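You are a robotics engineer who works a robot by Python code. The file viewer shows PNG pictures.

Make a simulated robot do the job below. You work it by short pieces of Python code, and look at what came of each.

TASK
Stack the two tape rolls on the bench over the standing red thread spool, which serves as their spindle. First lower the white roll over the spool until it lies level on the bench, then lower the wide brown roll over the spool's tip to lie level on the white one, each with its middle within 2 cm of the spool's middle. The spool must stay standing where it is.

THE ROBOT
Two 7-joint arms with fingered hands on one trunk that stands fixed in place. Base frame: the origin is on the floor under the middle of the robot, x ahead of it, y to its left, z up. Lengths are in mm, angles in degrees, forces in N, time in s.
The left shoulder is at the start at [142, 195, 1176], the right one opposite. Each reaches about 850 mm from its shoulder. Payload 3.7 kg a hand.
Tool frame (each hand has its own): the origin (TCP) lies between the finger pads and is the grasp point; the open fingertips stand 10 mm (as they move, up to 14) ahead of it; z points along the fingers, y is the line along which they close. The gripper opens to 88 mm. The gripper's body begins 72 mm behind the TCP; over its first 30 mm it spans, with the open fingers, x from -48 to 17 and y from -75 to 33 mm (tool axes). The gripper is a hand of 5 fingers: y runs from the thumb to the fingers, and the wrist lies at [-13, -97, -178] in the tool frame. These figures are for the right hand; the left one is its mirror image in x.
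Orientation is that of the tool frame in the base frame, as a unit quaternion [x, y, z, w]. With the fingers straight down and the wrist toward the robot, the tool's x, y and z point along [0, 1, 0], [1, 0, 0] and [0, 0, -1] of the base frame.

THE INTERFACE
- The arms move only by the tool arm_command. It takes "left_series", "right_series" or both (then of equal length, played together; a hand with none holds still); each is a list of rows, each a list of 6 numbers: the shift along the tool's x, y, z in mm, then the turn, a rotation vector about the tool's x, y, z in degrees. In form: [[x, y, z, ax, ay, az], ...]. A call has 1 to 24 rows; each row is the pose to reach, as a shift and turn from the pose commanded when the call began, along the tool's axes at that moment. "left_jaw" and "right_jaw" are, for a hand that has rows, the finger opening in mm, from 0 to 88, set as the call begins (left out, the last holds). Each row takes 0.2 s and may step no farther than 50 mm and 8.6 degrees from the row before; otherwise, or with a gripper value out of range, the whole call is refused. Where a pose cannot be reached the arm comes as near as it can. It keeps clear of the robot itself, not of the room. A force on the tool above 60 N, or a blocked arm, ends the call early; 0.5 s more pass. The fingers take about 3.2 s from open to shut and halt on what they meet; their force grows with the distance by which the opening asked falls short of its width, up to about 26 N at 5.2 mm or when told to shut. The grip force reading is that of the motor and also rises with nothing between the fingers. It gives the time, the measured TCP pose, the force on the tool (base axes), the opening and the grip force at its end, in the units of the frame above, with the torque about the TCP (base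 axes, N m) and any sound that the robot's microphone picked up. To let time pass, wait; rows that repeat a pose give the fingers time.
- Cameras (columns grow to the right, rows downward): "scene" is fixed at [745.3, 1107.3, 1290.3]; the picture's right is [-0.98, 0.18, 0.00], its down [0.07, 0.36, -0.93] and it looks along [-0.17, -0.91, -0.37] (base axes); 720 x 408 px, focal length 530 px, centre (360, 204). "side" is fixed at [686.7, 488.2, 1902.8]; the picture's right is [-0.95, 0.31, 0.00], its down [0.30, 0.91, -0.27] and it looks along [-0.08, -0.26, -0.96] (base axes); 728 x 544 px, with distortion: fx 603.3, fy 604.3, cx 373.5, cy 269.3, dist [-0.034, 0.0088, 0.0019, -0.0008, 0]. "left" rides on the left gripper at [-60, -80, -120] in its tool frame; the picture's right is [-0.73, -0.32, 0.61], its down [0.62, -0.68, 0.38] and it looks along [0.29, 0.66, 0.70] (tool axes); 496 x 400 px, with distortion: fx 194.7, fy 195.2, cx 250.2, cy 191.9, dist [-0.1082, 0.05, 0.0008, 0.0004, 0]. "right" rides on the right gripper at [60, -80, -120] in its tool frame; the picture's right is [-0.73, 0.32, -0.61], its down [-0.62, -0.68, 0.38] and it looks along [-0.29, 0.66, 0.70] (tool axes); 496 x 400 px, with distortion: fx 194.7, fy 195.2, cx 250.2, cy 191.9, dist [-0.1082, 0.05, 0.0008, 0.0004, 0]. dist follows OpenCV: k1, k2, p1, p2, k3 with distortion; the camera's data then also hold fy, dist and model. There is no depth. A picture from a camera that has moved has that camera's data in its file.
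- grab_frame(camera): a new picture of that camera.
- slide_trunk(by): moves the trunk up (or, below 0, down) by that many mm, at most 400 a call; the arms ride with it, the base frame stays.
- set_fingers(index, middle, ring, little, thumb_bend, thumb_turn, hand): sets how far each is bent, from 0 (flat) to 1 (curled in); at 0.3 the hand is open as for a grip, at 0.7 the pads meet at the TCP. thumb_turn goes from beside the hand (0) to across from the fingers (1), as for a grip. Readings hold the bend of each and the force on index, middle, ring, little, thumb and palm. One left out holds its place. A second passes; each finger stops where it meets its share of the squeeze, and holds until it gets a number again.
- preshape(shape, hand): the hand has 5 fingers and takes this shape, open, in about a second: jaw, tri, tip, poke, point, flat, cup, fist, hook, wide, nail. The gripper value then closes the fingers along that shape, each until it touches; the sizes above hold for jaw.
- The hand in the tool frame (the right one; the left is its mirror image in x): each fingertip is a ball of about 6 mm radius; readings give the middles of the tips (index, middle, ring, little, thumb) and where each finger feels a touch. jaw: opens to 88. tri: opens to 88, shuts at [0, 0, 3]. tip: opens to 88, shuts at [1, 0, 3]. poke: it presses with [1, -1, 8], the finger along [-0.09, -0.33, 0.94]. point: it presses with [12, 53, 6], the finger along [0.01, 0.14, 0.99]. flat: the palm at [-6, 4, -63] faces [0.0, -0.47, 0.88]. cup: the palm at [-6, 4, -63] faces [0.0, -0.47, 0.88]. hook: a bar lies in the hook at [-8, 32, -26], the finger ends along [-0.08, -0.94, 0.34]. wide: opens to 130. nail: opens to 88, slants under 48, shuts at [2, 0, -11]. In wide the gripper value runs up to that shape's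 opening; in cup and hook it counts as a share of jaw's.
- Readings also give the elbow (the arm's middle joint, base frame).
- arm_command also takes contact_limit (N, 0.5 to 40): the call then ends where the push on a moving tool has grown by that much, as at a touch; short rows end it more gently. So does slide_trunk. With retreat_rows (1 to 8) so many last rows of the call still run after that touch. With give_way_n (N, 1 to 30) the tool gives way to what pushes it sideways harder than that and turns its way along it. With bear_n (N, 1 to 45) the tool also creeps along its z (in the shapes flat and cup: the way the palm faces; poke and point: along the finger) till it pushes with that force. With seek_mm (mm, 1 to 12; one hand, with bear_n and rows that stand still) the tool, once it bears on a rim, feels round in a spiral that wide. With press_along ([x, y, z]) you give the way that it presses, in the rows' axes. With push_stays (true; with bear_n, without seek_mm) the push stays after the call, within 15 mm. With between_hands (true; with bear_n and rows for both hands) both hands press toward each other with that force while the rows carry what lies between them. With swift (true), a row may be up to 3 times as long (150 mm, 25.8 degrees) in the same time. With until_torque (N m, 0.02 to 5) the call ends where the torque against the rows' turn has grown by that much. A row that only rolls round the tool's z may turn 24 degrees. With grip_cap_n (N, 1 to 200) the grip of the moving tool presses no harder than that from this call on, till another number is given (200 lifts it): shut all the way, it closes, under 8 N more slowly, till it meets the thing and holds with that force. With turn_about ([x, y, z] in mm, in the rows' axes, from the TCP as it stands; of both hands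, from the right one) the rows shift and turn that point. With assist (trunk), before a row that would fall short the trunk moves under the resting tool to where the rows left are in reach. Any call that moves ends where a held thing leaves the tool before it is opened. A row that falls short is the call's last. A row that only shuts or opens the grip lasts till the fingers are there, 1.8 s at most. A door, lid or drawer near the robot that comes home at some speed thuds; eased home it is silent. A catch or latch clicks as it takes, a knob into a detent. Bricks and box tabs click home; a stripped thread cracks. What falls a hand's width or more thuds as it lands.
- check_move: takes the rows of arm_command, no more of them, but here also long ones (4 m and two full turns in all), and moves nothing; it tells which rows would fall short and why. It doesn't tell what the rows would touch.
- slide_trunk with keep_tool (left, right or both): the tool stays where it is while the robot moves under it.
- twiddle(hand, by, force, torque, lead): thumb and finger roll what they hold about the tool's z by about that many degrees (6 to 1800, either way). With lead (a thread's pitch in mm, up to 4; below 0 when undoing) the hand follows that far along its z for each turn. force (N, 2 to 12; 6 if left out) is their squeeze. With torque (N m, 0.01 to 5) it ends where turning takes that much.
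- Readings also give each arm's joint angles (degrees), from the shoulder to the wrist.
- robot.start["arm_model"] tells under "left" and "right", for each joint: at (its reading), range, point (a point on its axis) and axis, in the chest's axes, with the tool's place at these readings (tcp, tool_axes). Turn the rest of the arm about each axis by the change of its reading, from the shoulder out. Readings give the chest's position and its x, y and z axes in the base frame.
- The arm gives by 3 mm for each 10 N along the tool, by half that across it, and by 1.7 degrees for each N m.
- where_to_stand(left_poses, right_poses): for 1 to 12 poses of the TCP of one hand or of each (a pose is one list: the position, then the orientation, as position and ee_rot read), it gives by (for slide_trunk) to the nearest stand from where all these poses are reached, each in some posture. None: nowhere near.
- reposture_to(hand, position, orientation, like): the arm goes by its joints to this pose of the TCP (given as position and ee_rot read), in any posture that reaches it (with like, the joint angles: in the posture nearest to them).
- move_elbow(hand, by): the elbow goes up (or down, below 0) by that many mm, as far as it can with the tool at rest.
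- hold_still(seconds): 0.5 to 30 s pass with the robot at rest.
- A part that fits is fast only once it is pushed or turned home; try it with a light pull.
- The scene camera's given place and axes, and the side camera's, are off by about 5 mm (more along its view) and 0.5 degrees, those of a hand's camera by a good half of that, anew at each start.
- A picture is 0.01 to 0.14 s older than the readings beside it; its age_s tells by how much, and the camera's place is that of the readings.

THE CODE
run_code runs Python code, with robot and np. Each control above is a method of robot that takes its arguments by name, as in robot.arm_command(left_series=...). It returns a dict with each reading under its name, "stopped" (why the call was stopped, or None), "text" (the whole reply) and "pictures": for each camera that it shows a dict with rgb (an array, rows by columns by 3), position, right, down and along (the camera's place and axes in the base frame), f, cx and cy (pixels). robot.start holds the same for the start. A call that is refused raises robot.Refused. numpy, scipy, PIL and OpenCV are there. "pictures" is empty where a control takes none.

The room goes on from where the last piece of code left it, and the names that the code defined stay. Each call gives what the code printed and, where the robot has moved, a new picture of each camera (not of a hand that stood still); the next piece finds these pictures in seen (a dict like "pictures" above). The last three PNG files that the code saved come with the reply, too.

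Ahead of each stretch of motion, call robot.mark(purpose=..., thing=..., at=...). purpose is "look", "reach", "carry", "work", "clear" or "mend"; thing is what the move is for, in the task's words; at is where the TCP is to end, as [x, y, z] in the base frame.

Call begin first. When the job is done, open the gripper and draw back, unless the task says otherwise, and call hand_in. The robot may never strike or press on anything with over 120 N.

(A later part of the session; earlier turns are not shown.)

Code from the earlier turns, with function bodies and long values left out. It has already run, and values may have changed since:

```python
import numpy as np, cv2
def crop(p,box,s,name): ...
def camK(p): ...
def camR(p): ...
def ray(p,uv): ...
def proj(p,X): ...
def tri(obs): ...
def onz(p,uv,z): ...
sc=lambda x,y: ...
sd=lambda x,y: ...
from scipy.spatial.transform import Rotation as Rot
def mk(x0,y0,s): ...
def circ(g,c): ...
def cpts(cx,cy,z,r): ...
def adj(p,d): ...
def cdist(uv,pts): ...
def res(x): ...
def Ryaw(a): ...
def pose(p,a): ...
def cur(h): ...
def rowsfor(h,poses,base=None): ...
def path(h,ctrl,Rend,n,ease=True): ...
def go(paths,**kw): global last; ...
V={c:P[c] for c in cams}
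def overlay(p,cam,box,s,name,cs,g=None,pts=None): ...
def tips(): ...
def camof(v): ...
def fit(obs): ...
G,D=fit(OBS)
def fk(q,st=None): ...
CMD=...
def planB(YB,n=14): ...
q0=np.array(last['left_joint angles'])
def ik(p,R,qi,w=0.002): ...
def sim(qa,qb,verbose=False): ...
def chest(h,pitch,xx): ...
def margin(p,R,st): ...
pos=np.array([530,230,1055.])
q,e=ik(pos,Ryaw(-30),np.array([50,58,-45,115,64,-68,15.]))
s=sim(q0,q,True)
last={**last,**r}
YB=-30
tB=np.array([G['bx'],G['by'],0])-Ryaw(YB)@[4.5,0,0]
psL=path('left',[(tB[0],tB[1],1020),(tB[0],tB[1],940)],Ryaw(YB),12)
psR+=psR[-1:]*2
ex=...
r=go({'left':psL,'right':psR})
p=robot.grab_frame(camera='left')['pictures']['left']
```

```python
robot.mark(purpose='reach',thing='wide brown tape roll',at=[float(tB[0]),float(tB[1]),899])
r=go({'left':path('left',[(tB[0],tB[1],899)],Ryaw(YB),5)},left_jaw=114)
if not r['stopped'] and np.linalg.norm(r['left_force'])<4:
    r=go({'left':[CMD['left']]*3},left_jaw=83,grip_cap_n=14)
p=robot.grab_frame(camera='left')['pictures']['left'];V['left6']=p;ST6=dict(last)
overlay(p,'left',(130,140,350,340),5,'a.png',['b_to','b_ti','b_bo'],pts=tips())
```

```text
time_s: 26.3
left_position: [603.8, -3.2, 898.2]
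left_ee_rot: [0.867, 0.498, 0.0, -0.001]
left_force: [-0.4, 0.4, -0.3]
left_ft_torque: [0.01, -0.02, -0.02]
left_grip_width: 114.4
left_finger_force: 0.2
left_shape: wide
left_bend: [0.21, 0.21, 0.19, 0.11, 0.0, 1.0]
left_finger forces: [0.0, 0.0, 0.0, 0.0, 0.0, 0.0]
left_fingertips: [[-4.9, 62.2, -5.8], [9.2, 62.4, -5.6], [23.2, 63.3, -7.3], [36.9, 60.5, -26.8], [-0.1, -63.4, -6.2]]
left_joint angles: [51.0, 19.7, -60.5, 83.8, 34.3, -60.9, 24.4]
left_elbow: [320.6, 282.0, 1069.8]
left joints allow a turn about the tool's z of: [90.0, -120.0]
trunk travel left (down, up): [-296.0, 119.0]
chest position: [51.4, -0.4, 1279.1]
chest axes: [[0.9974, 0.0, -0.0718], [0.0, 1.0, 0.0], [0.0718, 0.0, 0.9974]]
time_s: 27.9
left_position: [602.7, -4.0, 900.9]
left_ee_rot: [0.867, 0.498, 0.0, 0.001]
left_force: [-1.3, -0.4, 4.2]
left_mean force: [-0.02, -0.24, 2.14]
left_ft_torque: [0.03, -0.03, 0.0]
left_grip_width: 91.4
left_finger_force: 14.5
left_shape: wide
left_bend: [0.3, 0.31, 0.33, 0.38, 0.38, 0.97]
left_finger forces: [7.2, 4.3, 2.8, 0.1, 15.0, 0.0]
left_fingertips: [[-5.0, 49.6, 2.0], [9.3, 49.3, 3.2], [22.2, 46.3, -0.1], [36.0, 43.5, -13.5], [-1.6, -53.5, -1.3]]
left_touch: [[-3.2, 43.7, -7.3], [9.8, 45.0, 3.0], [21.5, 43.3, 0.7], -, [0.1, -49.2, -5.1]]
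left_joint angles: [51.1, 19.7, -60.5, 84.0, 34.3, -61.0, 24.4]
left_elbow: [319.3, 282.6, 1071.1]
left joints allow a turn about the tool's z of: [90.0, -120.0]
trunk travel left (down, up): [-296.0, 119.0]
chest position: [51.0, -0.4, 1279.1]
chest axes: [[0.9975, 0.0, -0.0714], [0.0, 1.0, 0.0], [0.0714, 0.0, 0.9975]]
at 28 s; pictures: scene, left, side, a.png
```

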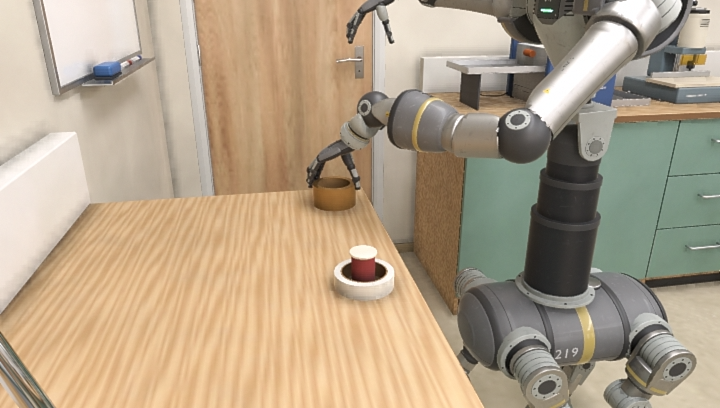

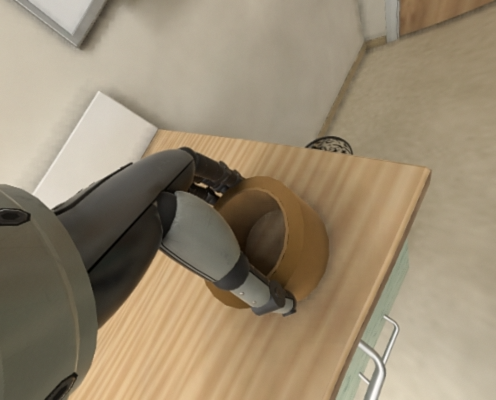

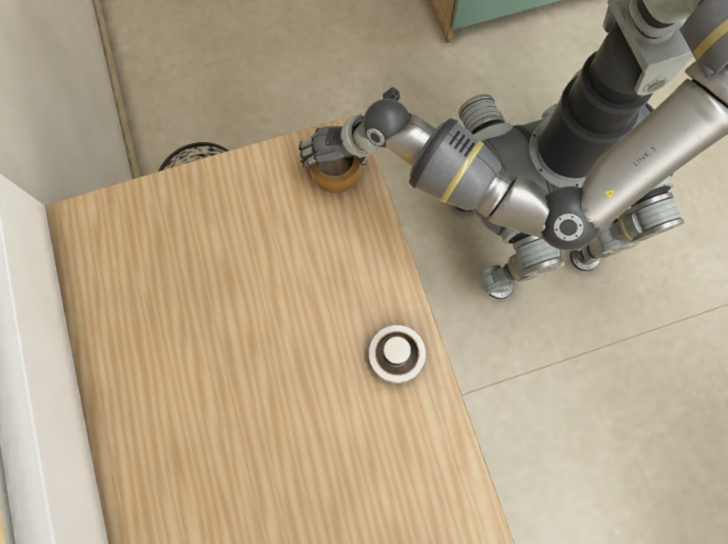

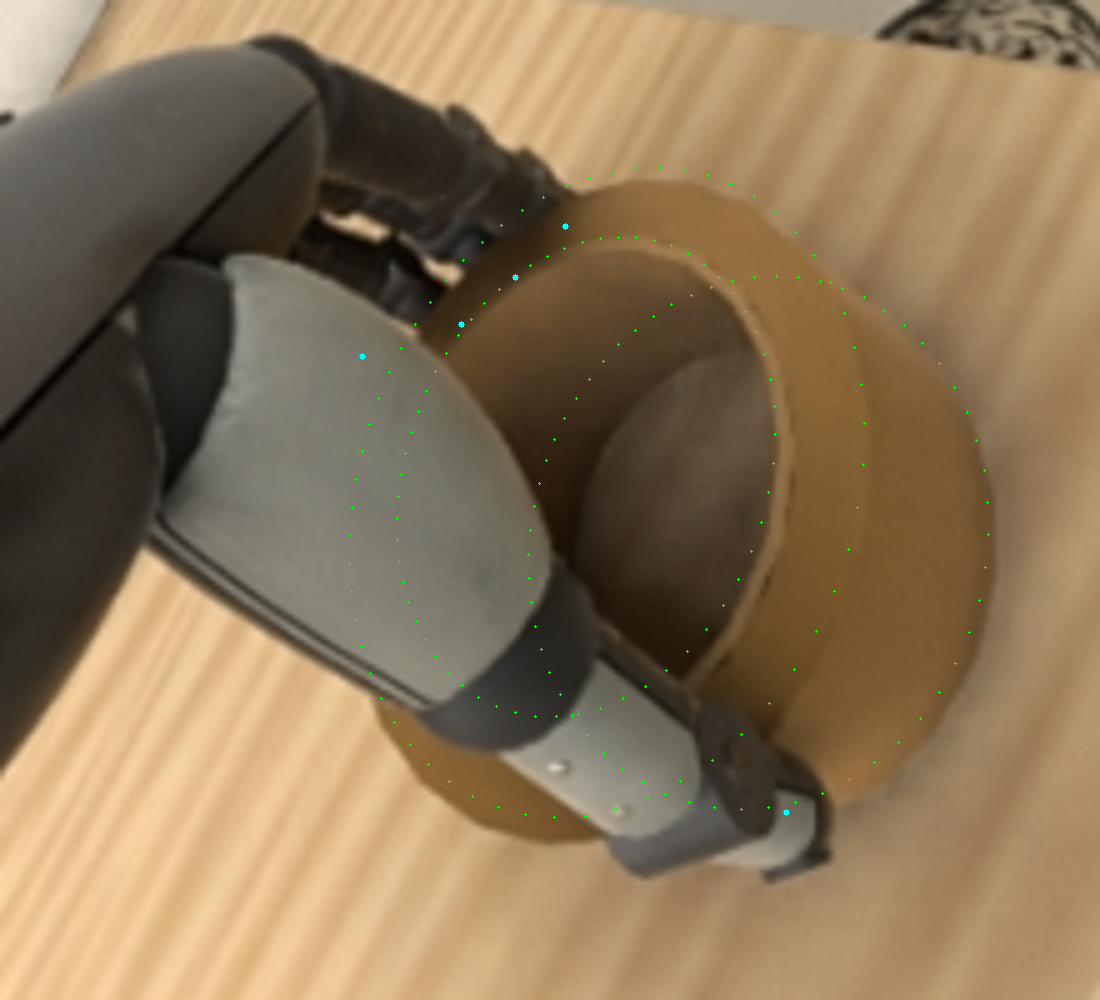

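```python
tS=np.array([G['sx']-0.3,G['sy']+0.3,0])-Ryaw(YB)@[4.5,-2.3,0]
ps=path('left',[(tB[0],tB[1],995),(tB[0],tB[1]+40,998),(tS[0],tS[1],980)],Ryaw(YB),19)
for p,_ in ps: print(p.round(0), round(np.hypot(p[0]-G['sx'],p[1]+5-G['sy'])-70), round(p[2]-37-922))
robot.mark(purpose='carry',thing='wide brown tape roll',at=[float(tS[0]),float(tS[1]),923])
r=go({'left':ps})
pl,pc,pd=[robot.grab_frame(camera=c)['pictures'][c] for c in ('left','scene','side')]
dz=980-900.5
cs=[cpts(G['sx'],G['sy'],G['zt']+dz+h,r) for h,r in ((G['bh'],G['bro']),(G['bh'],G['bri']),(0,G['bro']))]+['s_t',cpts(G['sx'],G['sy'],G['zt']+G['wh'],G['wro'])]
overlay(pl,'left',(130,140,350,340),5,'a.png',cs)
overlay(pc,'scene',(300,150,420,310),7,'b.png',cs)
overlay(pd,'side',(350,300,450,400),8,'c.png',cs)
```

```text
[604.  -3. 907.] 297 -52
[604.  -3. 919.] 296 -40
[604.  -0. 935.] 294 -24
[604.   7. 953.] 286 -6
[604.  23. 969.] 270 10
[604.  47. 980.] 246 21
[605.  75. 985.] 218 26
[605. 105. 988.] 188 29
[605. 137. 989.] 157 30
[605. 168. 988.] 125 29
[606. 200. 988.] 94 29
[606. 230. 987.] 63 28
[606. 259. 985.] 35 26
[606. 285. 984.] 9 25
[607. 308. 983.] -15 24
[607. 328. 982.] -35 23
[607. 344. 981.] -51 22
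[607. 356. 980.] -63 21
[607. 364. 980.] -69 21
time_s: 32.1
left_position: [607.6, 363.9, 979.6]
left_ee_rot: [0.867, 0.498, -0.001, 0.0]
left_force: [0.0, 0.2, -0.9]
left_ft_torque: [0.01, -0.03, 0.02]
left_grip_width: 91.4
left_finger_force: 14.6
left_shape: wide
left_bend: [0.28, 0.31, 0.33, 0.38, 0.38, 0.97]
left_finger forces: [8.7, 5.1, 3.9, 0.1, 17.7, 0.1]
left_fingertips: [[-4.7, 50.9, 1.2], [9.5, 48.6, 2.4], [22.2, 46.3, -0.1], [36.0, 43.5, -13.5], [0.1, -52.8, 1.1]]
left_touch: [[-3.7, 44.0, -4.9], [8.8, 44.5, 3.2], [21.5, 43.4, 0.1], -, [0.7, -49.3, -4.1]]
left_joint angles: [48.5, 57.7, -42.5, 81.0, 78.9, -57.6, -20.5]
left_elbow: [225.1, 466.2, 1153.6]
left joints allow a turn about the tool's z of: [70.0, -180.0]
trunk travel left (down, up): [-296.0, 119.0]
chest position: [51.5, -0.3, 1279.2]
chest axes: [[0.9974, 0.0, -0.0716], [0.0, 1.0, -0.0001], [0.0716, 0.0001, 0.9974]]
at 32 s; pictures: scene, left, side, a.png, b.png, c.png
```

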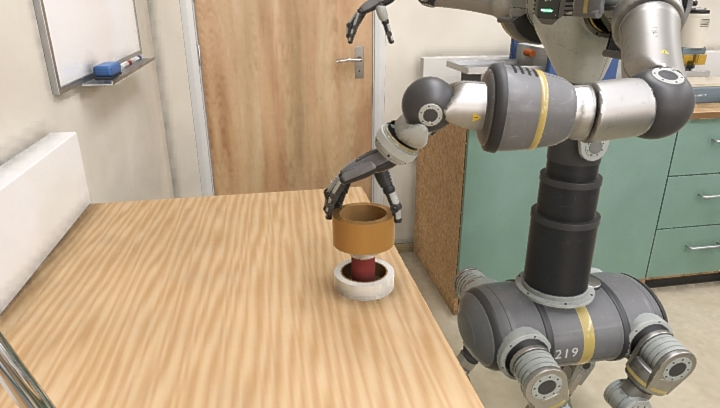

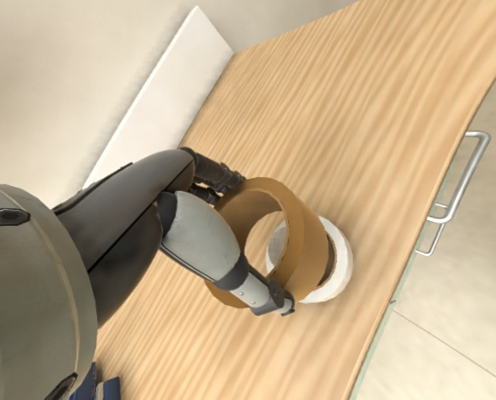

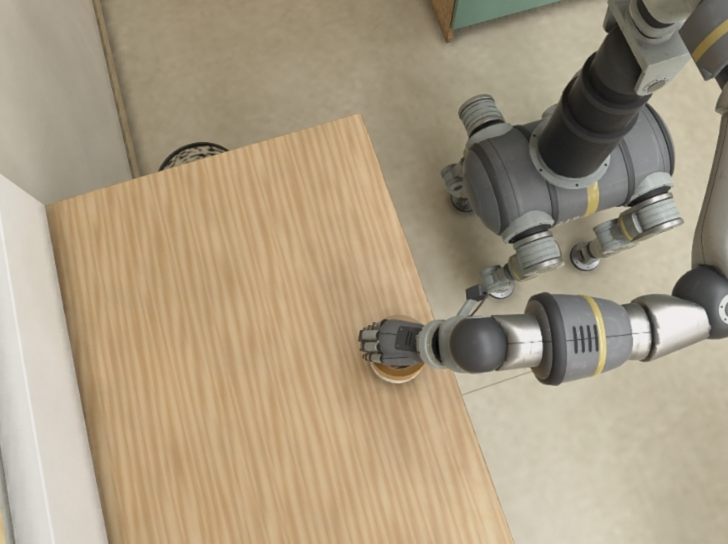

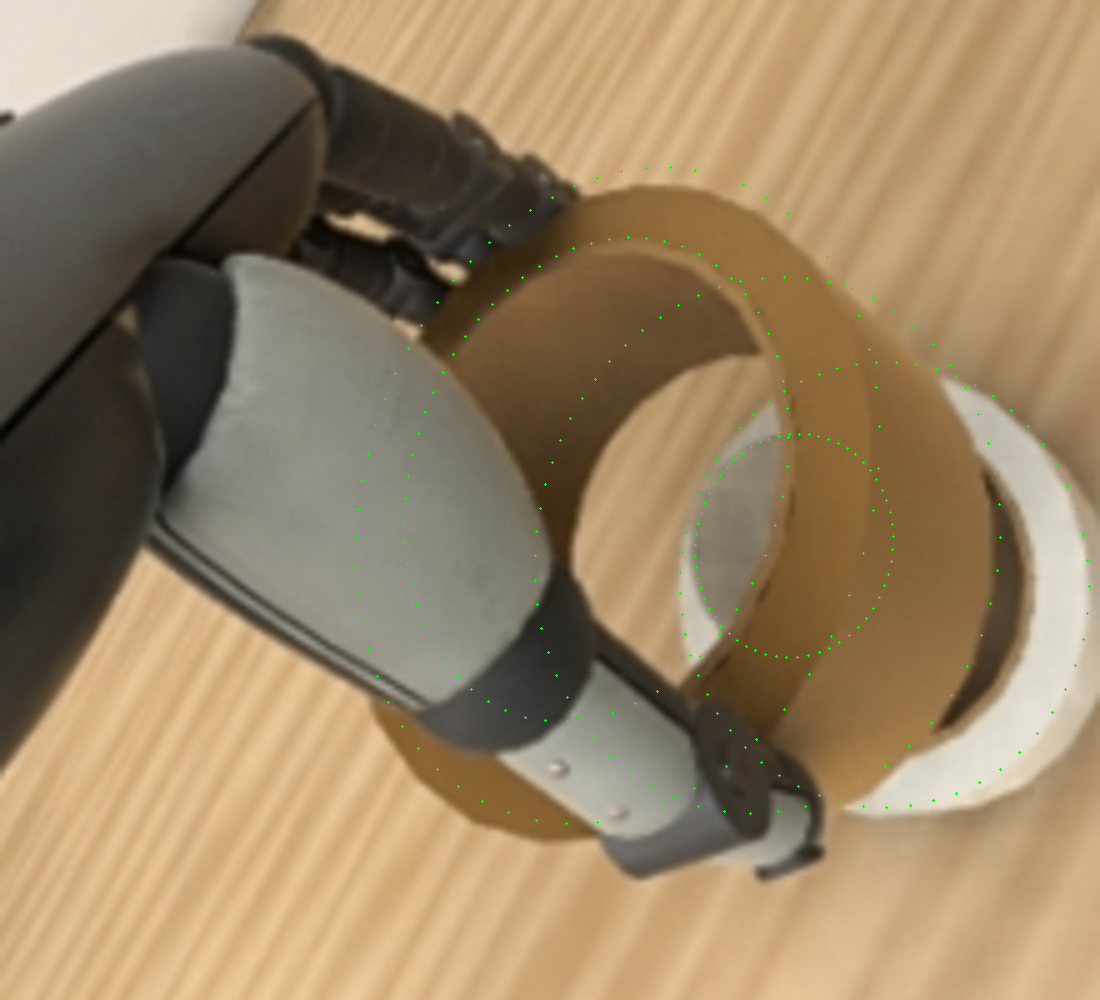

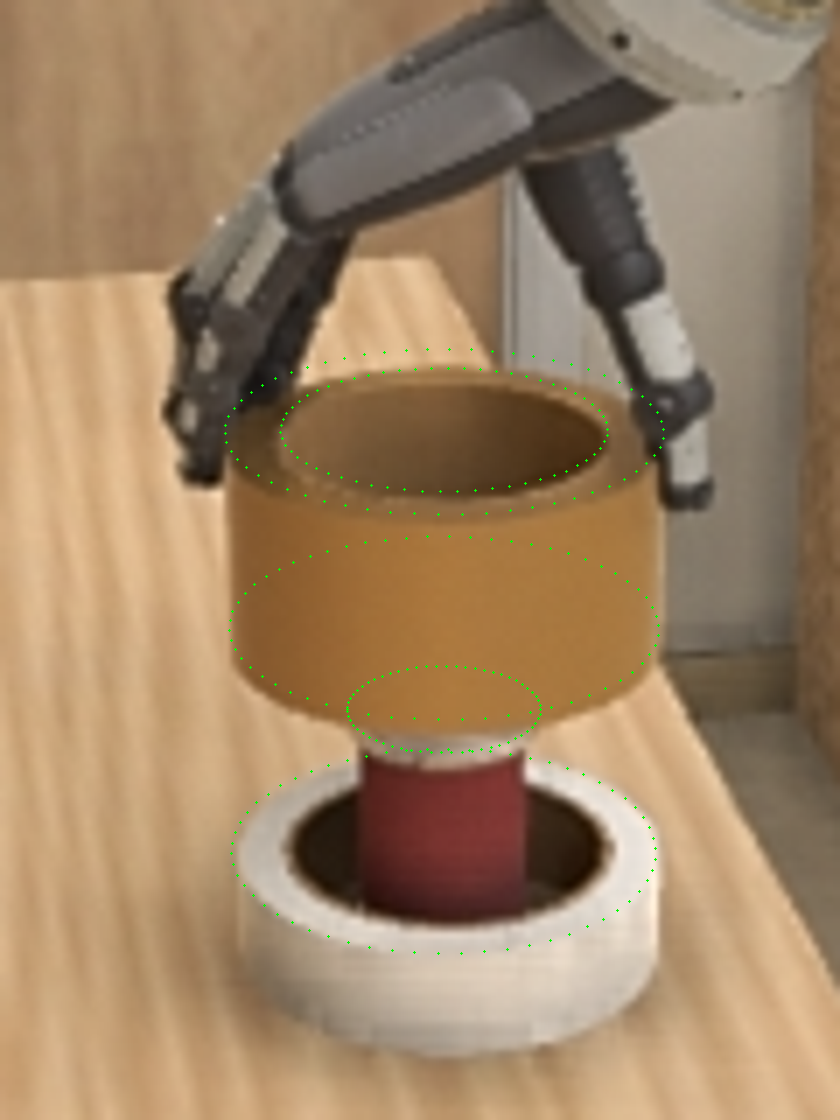

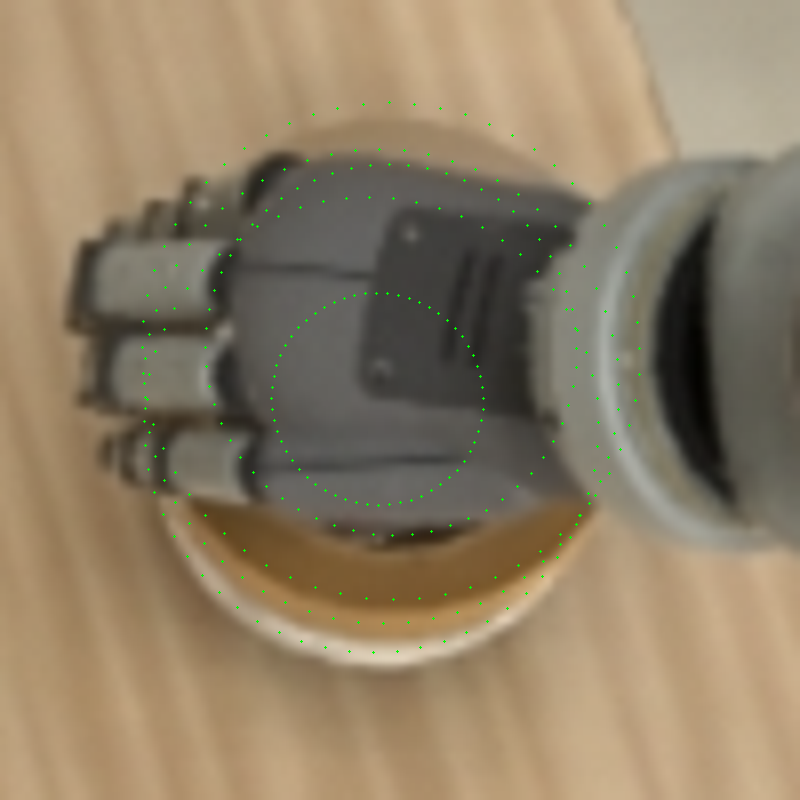

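```python
tS2=tS+[0.3,-1.8,0]
robot.mark(purpose='carry',thing='wide brown tape roll',at=[float(tS2[0]),float(tS2[1]),923])
r=go({'left':path('left',[(tS2[0],tS2[1],960),(tS2[0],tS2[1],922)],Ryaw(YB),12,ease=False)},contact_limit=3)
pl,pc=[robot.grab_frame(camera=c)['pictures'][c] for c in ('left','scene')]
csF=[cpts(G['sx'],G['sy'],G['zt']+G['wh']+h,r) for h,r in ((G['bh'],G['bro']),(G['bh'],G['bri']),(0,G['bro']))]+['s_t',cpts(G['sx'],G['sy'],G['zt'],G['wro'])]
overlay(pl,'left',(130,140,350,340),5,'a.png',csF)
overlay(pc,'scene',(300,190,420,310),7,'b.png',csF)
```

```text
time_s: 35.1
left_position: [607.3, 361.5, 927.5]
left_ee_rot: [0.867, 0.498, -0.001, 0.0]
left_force: [-0.3, -0.8, -2.0]
left_ft_torque: [0.0, -0.07, 0.01]
left_grip_width: 90.6
left_finger_force: 14.0
left_shape: wide
left_bend: [0.29, 0.3, 0.32, 0.38, 0.38, 0.97]
left_finger forces: [8.5, 6.3, 2.5, 0.1, 17.2, 0.1]
left_fingertips: [[-4.7, 50.4, 2.5], [9.6, 49.2, 3.1], [23.0, 47.8, 1.2], [36.0, 43.5, -13.5], [-0.6, -51.7, -0.1]]
left_touch: [[-3.9, 45.2, -4.0], [9.8, 45.8, 3.3], [21.7, 44.3, 1.5], -, [-0.3, -47.8, -1.6]]
left_joint angles: [44.8, 54.6, -43.0, 76.6, 78.1, -52.6, -24.0]
left_elbow: [227.5, 453.6, 1131.7]
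left joints allow a turn about the tool's z of: [60.0, -170.0]
trunk travel left (down, up): [-296.0, 119.0]
chest position: [51.1, -0.5, 1279.2]
chest axes: [[0.9974, 0.0, -0.0714], [0.0, 1.0, 0.0001], [0.0714, -0.0001, 0.9974]]
stopped in row 12 (left hand): the force on the tool changed by as much as was asked; the commanded pose now lies on the row's line, as far along as the tool got
at 35 s; pictures: scene, left, side, a.png, b.png
```

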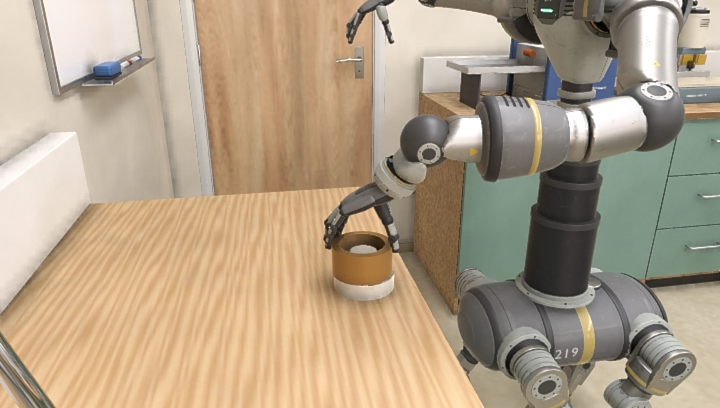

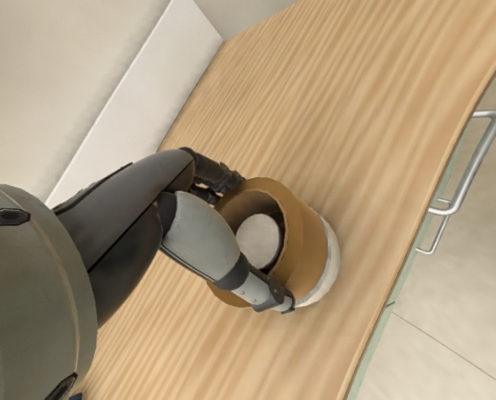

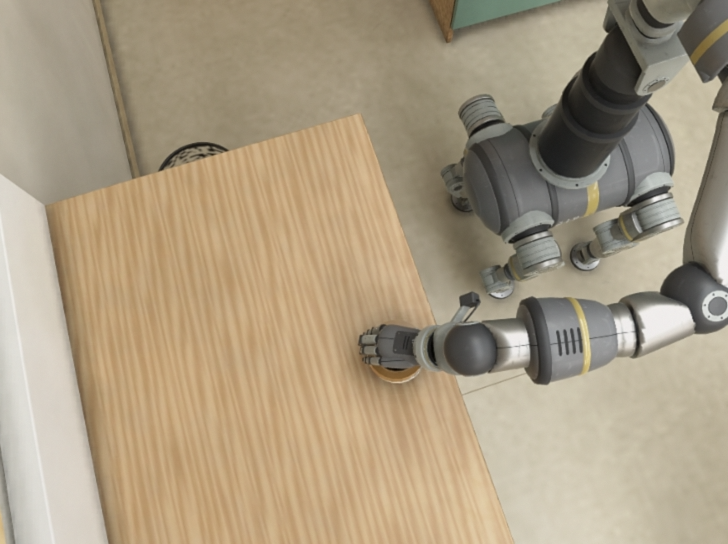

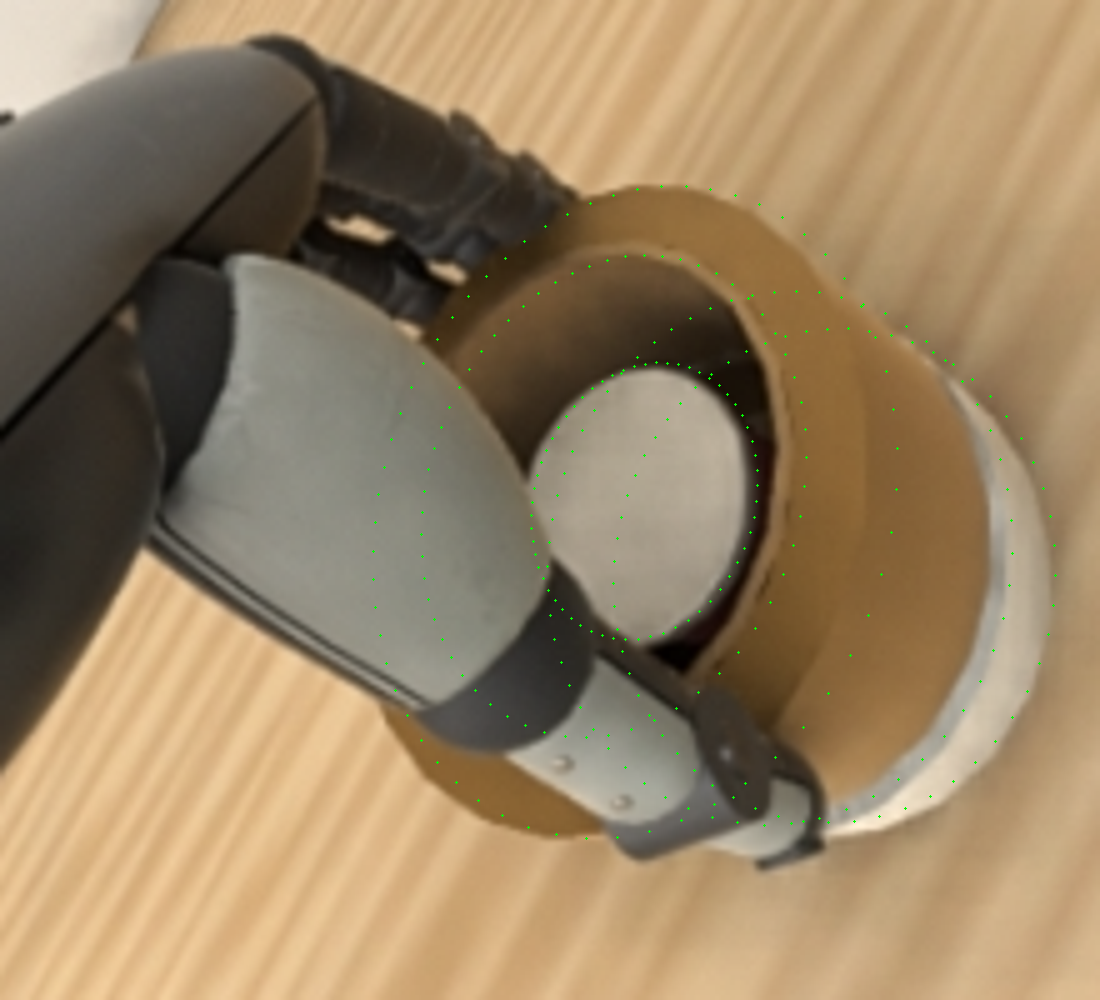

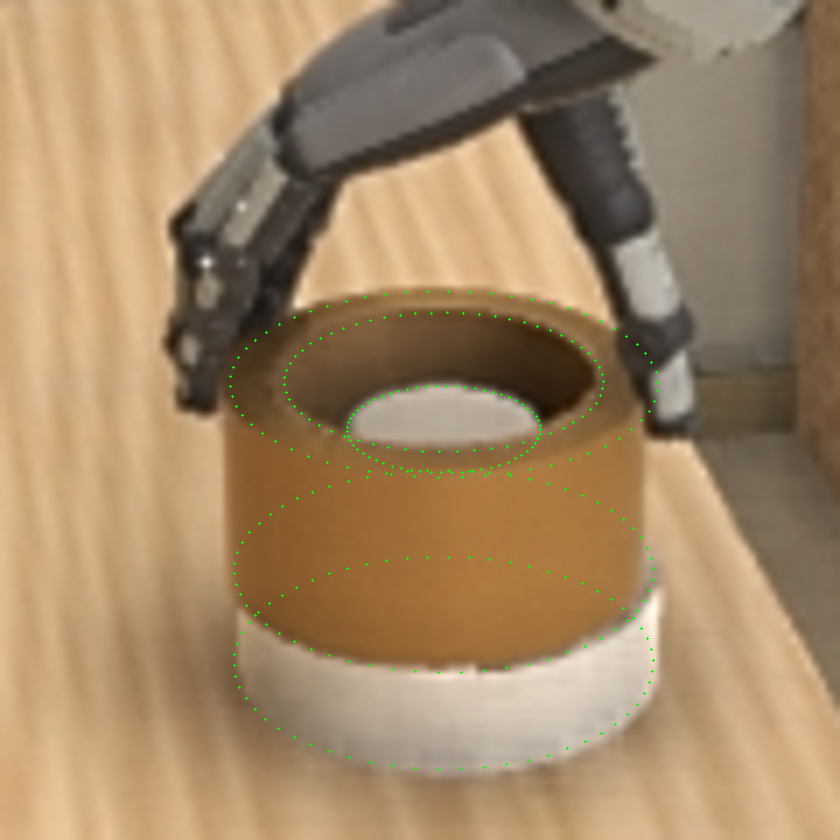

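```python
x,y,z=CMD['left'][0]
robot.mark(purpose='clear',thing='wide brown tape roll',at=[500,400,1060])
ps=[CMD['left']]*3+path('left',[(x,y,z+90),(x-10,y,z+100),(500,400,1060)],CMD['left'][1],10)
r=go({'left':ps},left_jaw=122)
pl,pc,pd=[robot.grab_frame(camera=c)['pictures'][c] for c in ('left','scene','side')]
u=proj(pl,[G['sx'],G['sy'],900])[0].astype(int)
overlay(pl,'left',(u[0]-55,u[1]-55,u[0]+55,u[1]+55),8,'a.png',csF)
overlay(pc,'scene',(310,210,420,310),8,'b.png',csF)
overlay(pd,'side',(355,310,440,395),10,'c.png',csF)
```

```text
time_s: 39.2
left_position: [499.0, 399.0, 1060.7]
left_ee_rot: [0.867, 0.498, 0.0, -0.001]
left_force: [0.5, -0.1, 0.2]
left_ft_torque: [-0.01, -0.03, -0.01]
left_grip_width: 122.9
left_finger_force: 0.0
left_shape: wide
left_bend: [0.17, 0.18, 0.16, 0.04, 0.0, 1.0]
left_finger forces: [0.0, 0.0, 0.0, 0.0, 0.0, 0.1]
left_fingertips: [[-4.5, 67.1, -8.5], [9.0, 66.9, -8.1], [23.4, 67.0, -11.5], [36.6, 63.3, -29.8], [-0.1, -67.3, -10.7]]
left_joint angles: [36.1, 83.8, -34.6, 104.3, 93.5, -52.9, -15.6]
left_elbow: [119.2, 521.7, 1249.2]
left joints allow a turn about the tool's z of: [160.0, -170.0]
trunk travel left (down, up): [-296.0, 119.0]
chest position: [51.2, -0.4, 1279.2]
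chest axes: [[0.9974, 0.0, -0.0714], [0.0, 1.0, 0.0], [0.0714, 0.0, 0.9974]]
at 39 s; pictures: scene, left, side, a.png, b.png, c.png
```

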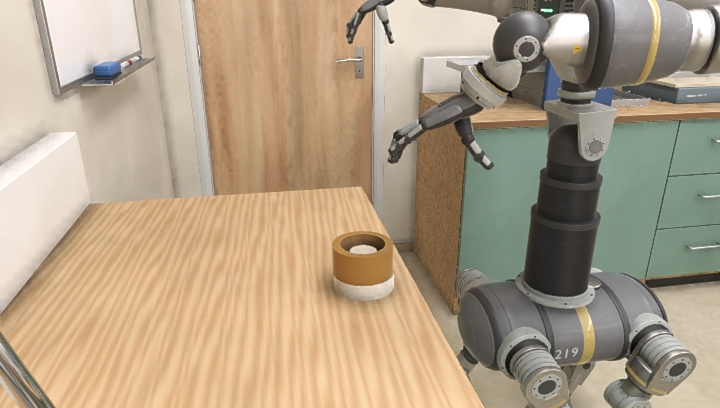

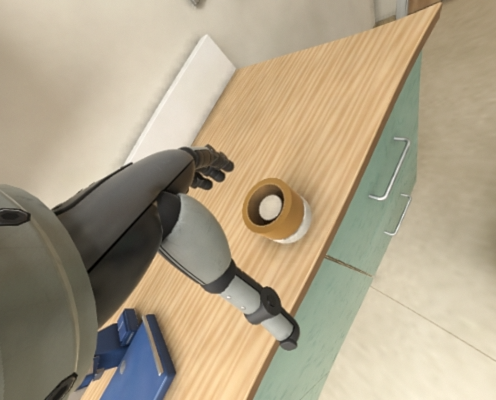

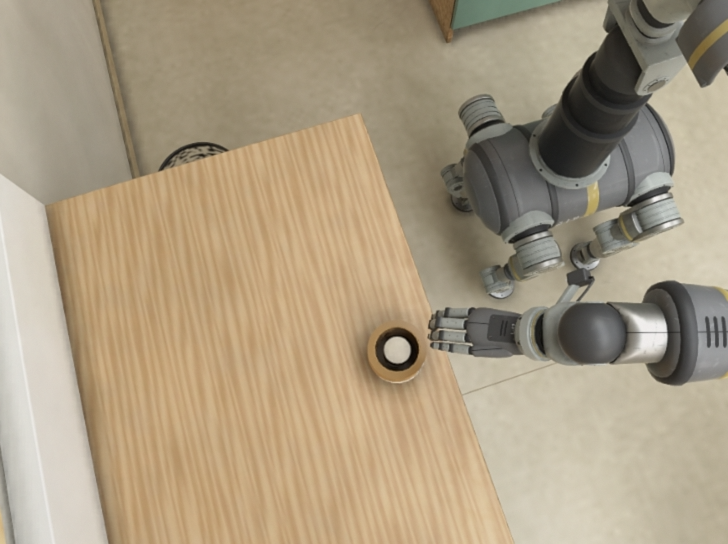

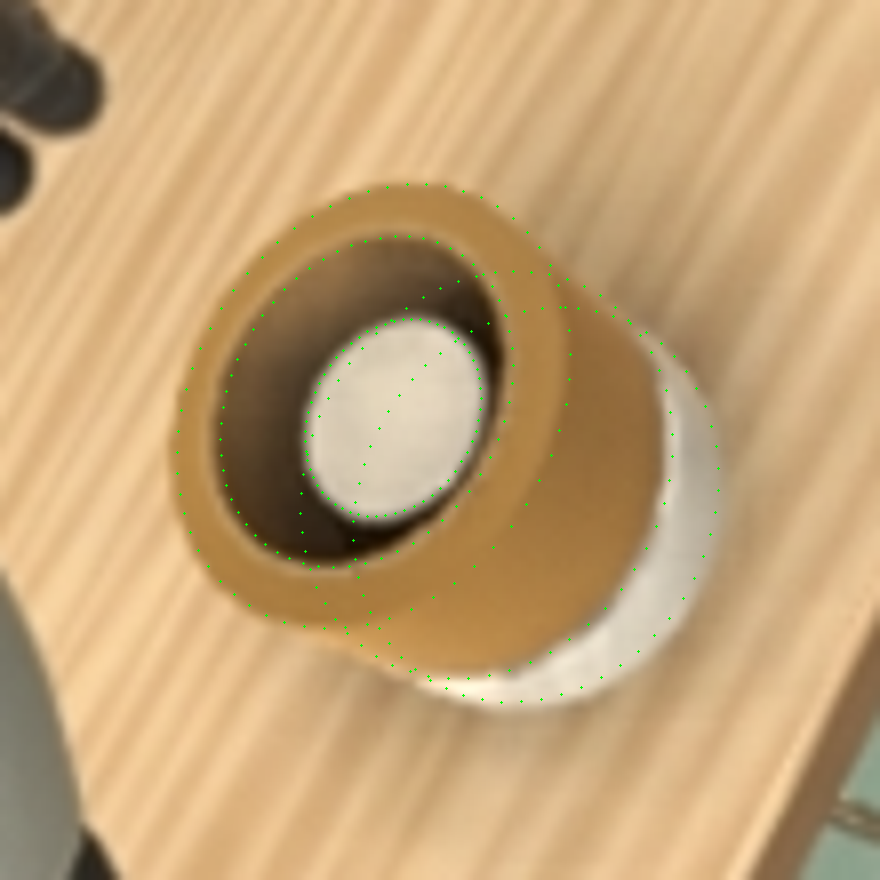

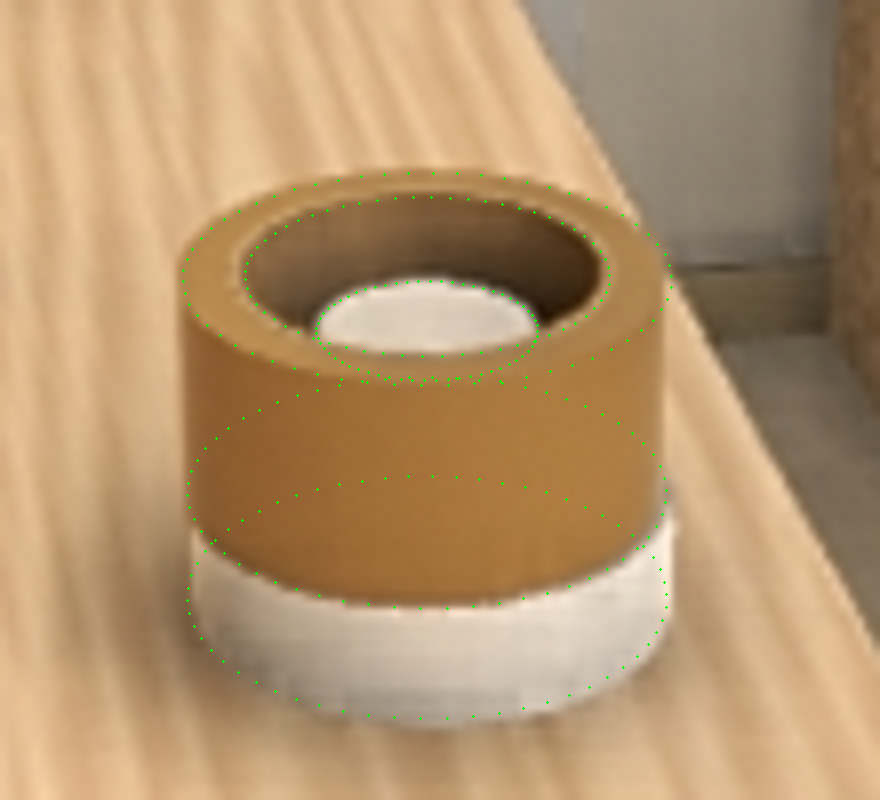

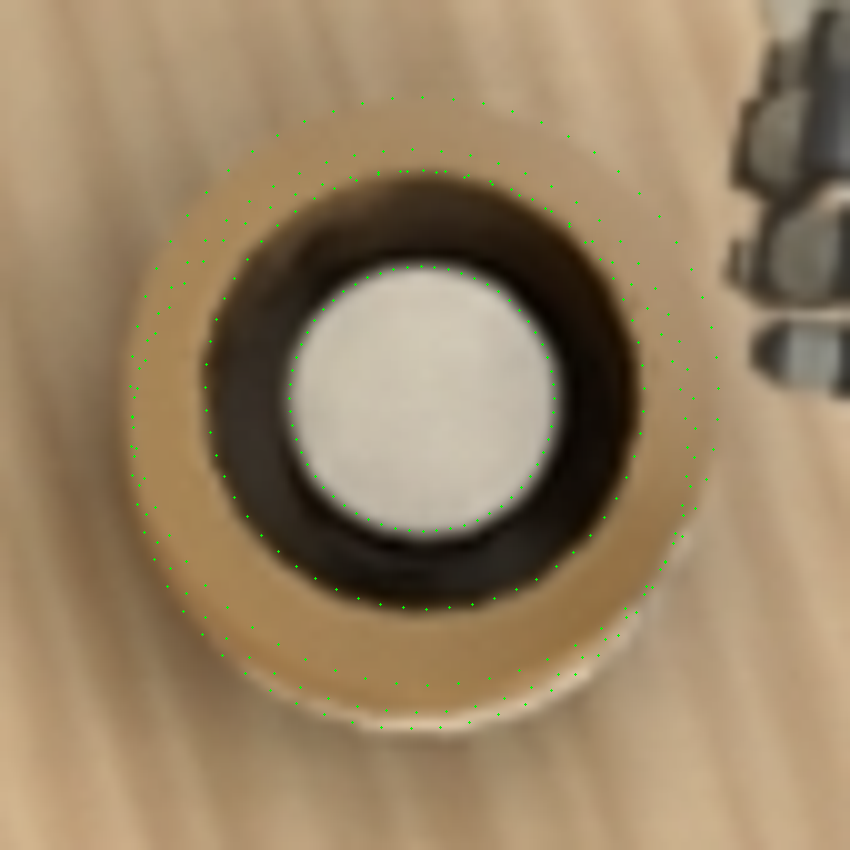

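Request:
hand_in()

```text
Handed in.
```

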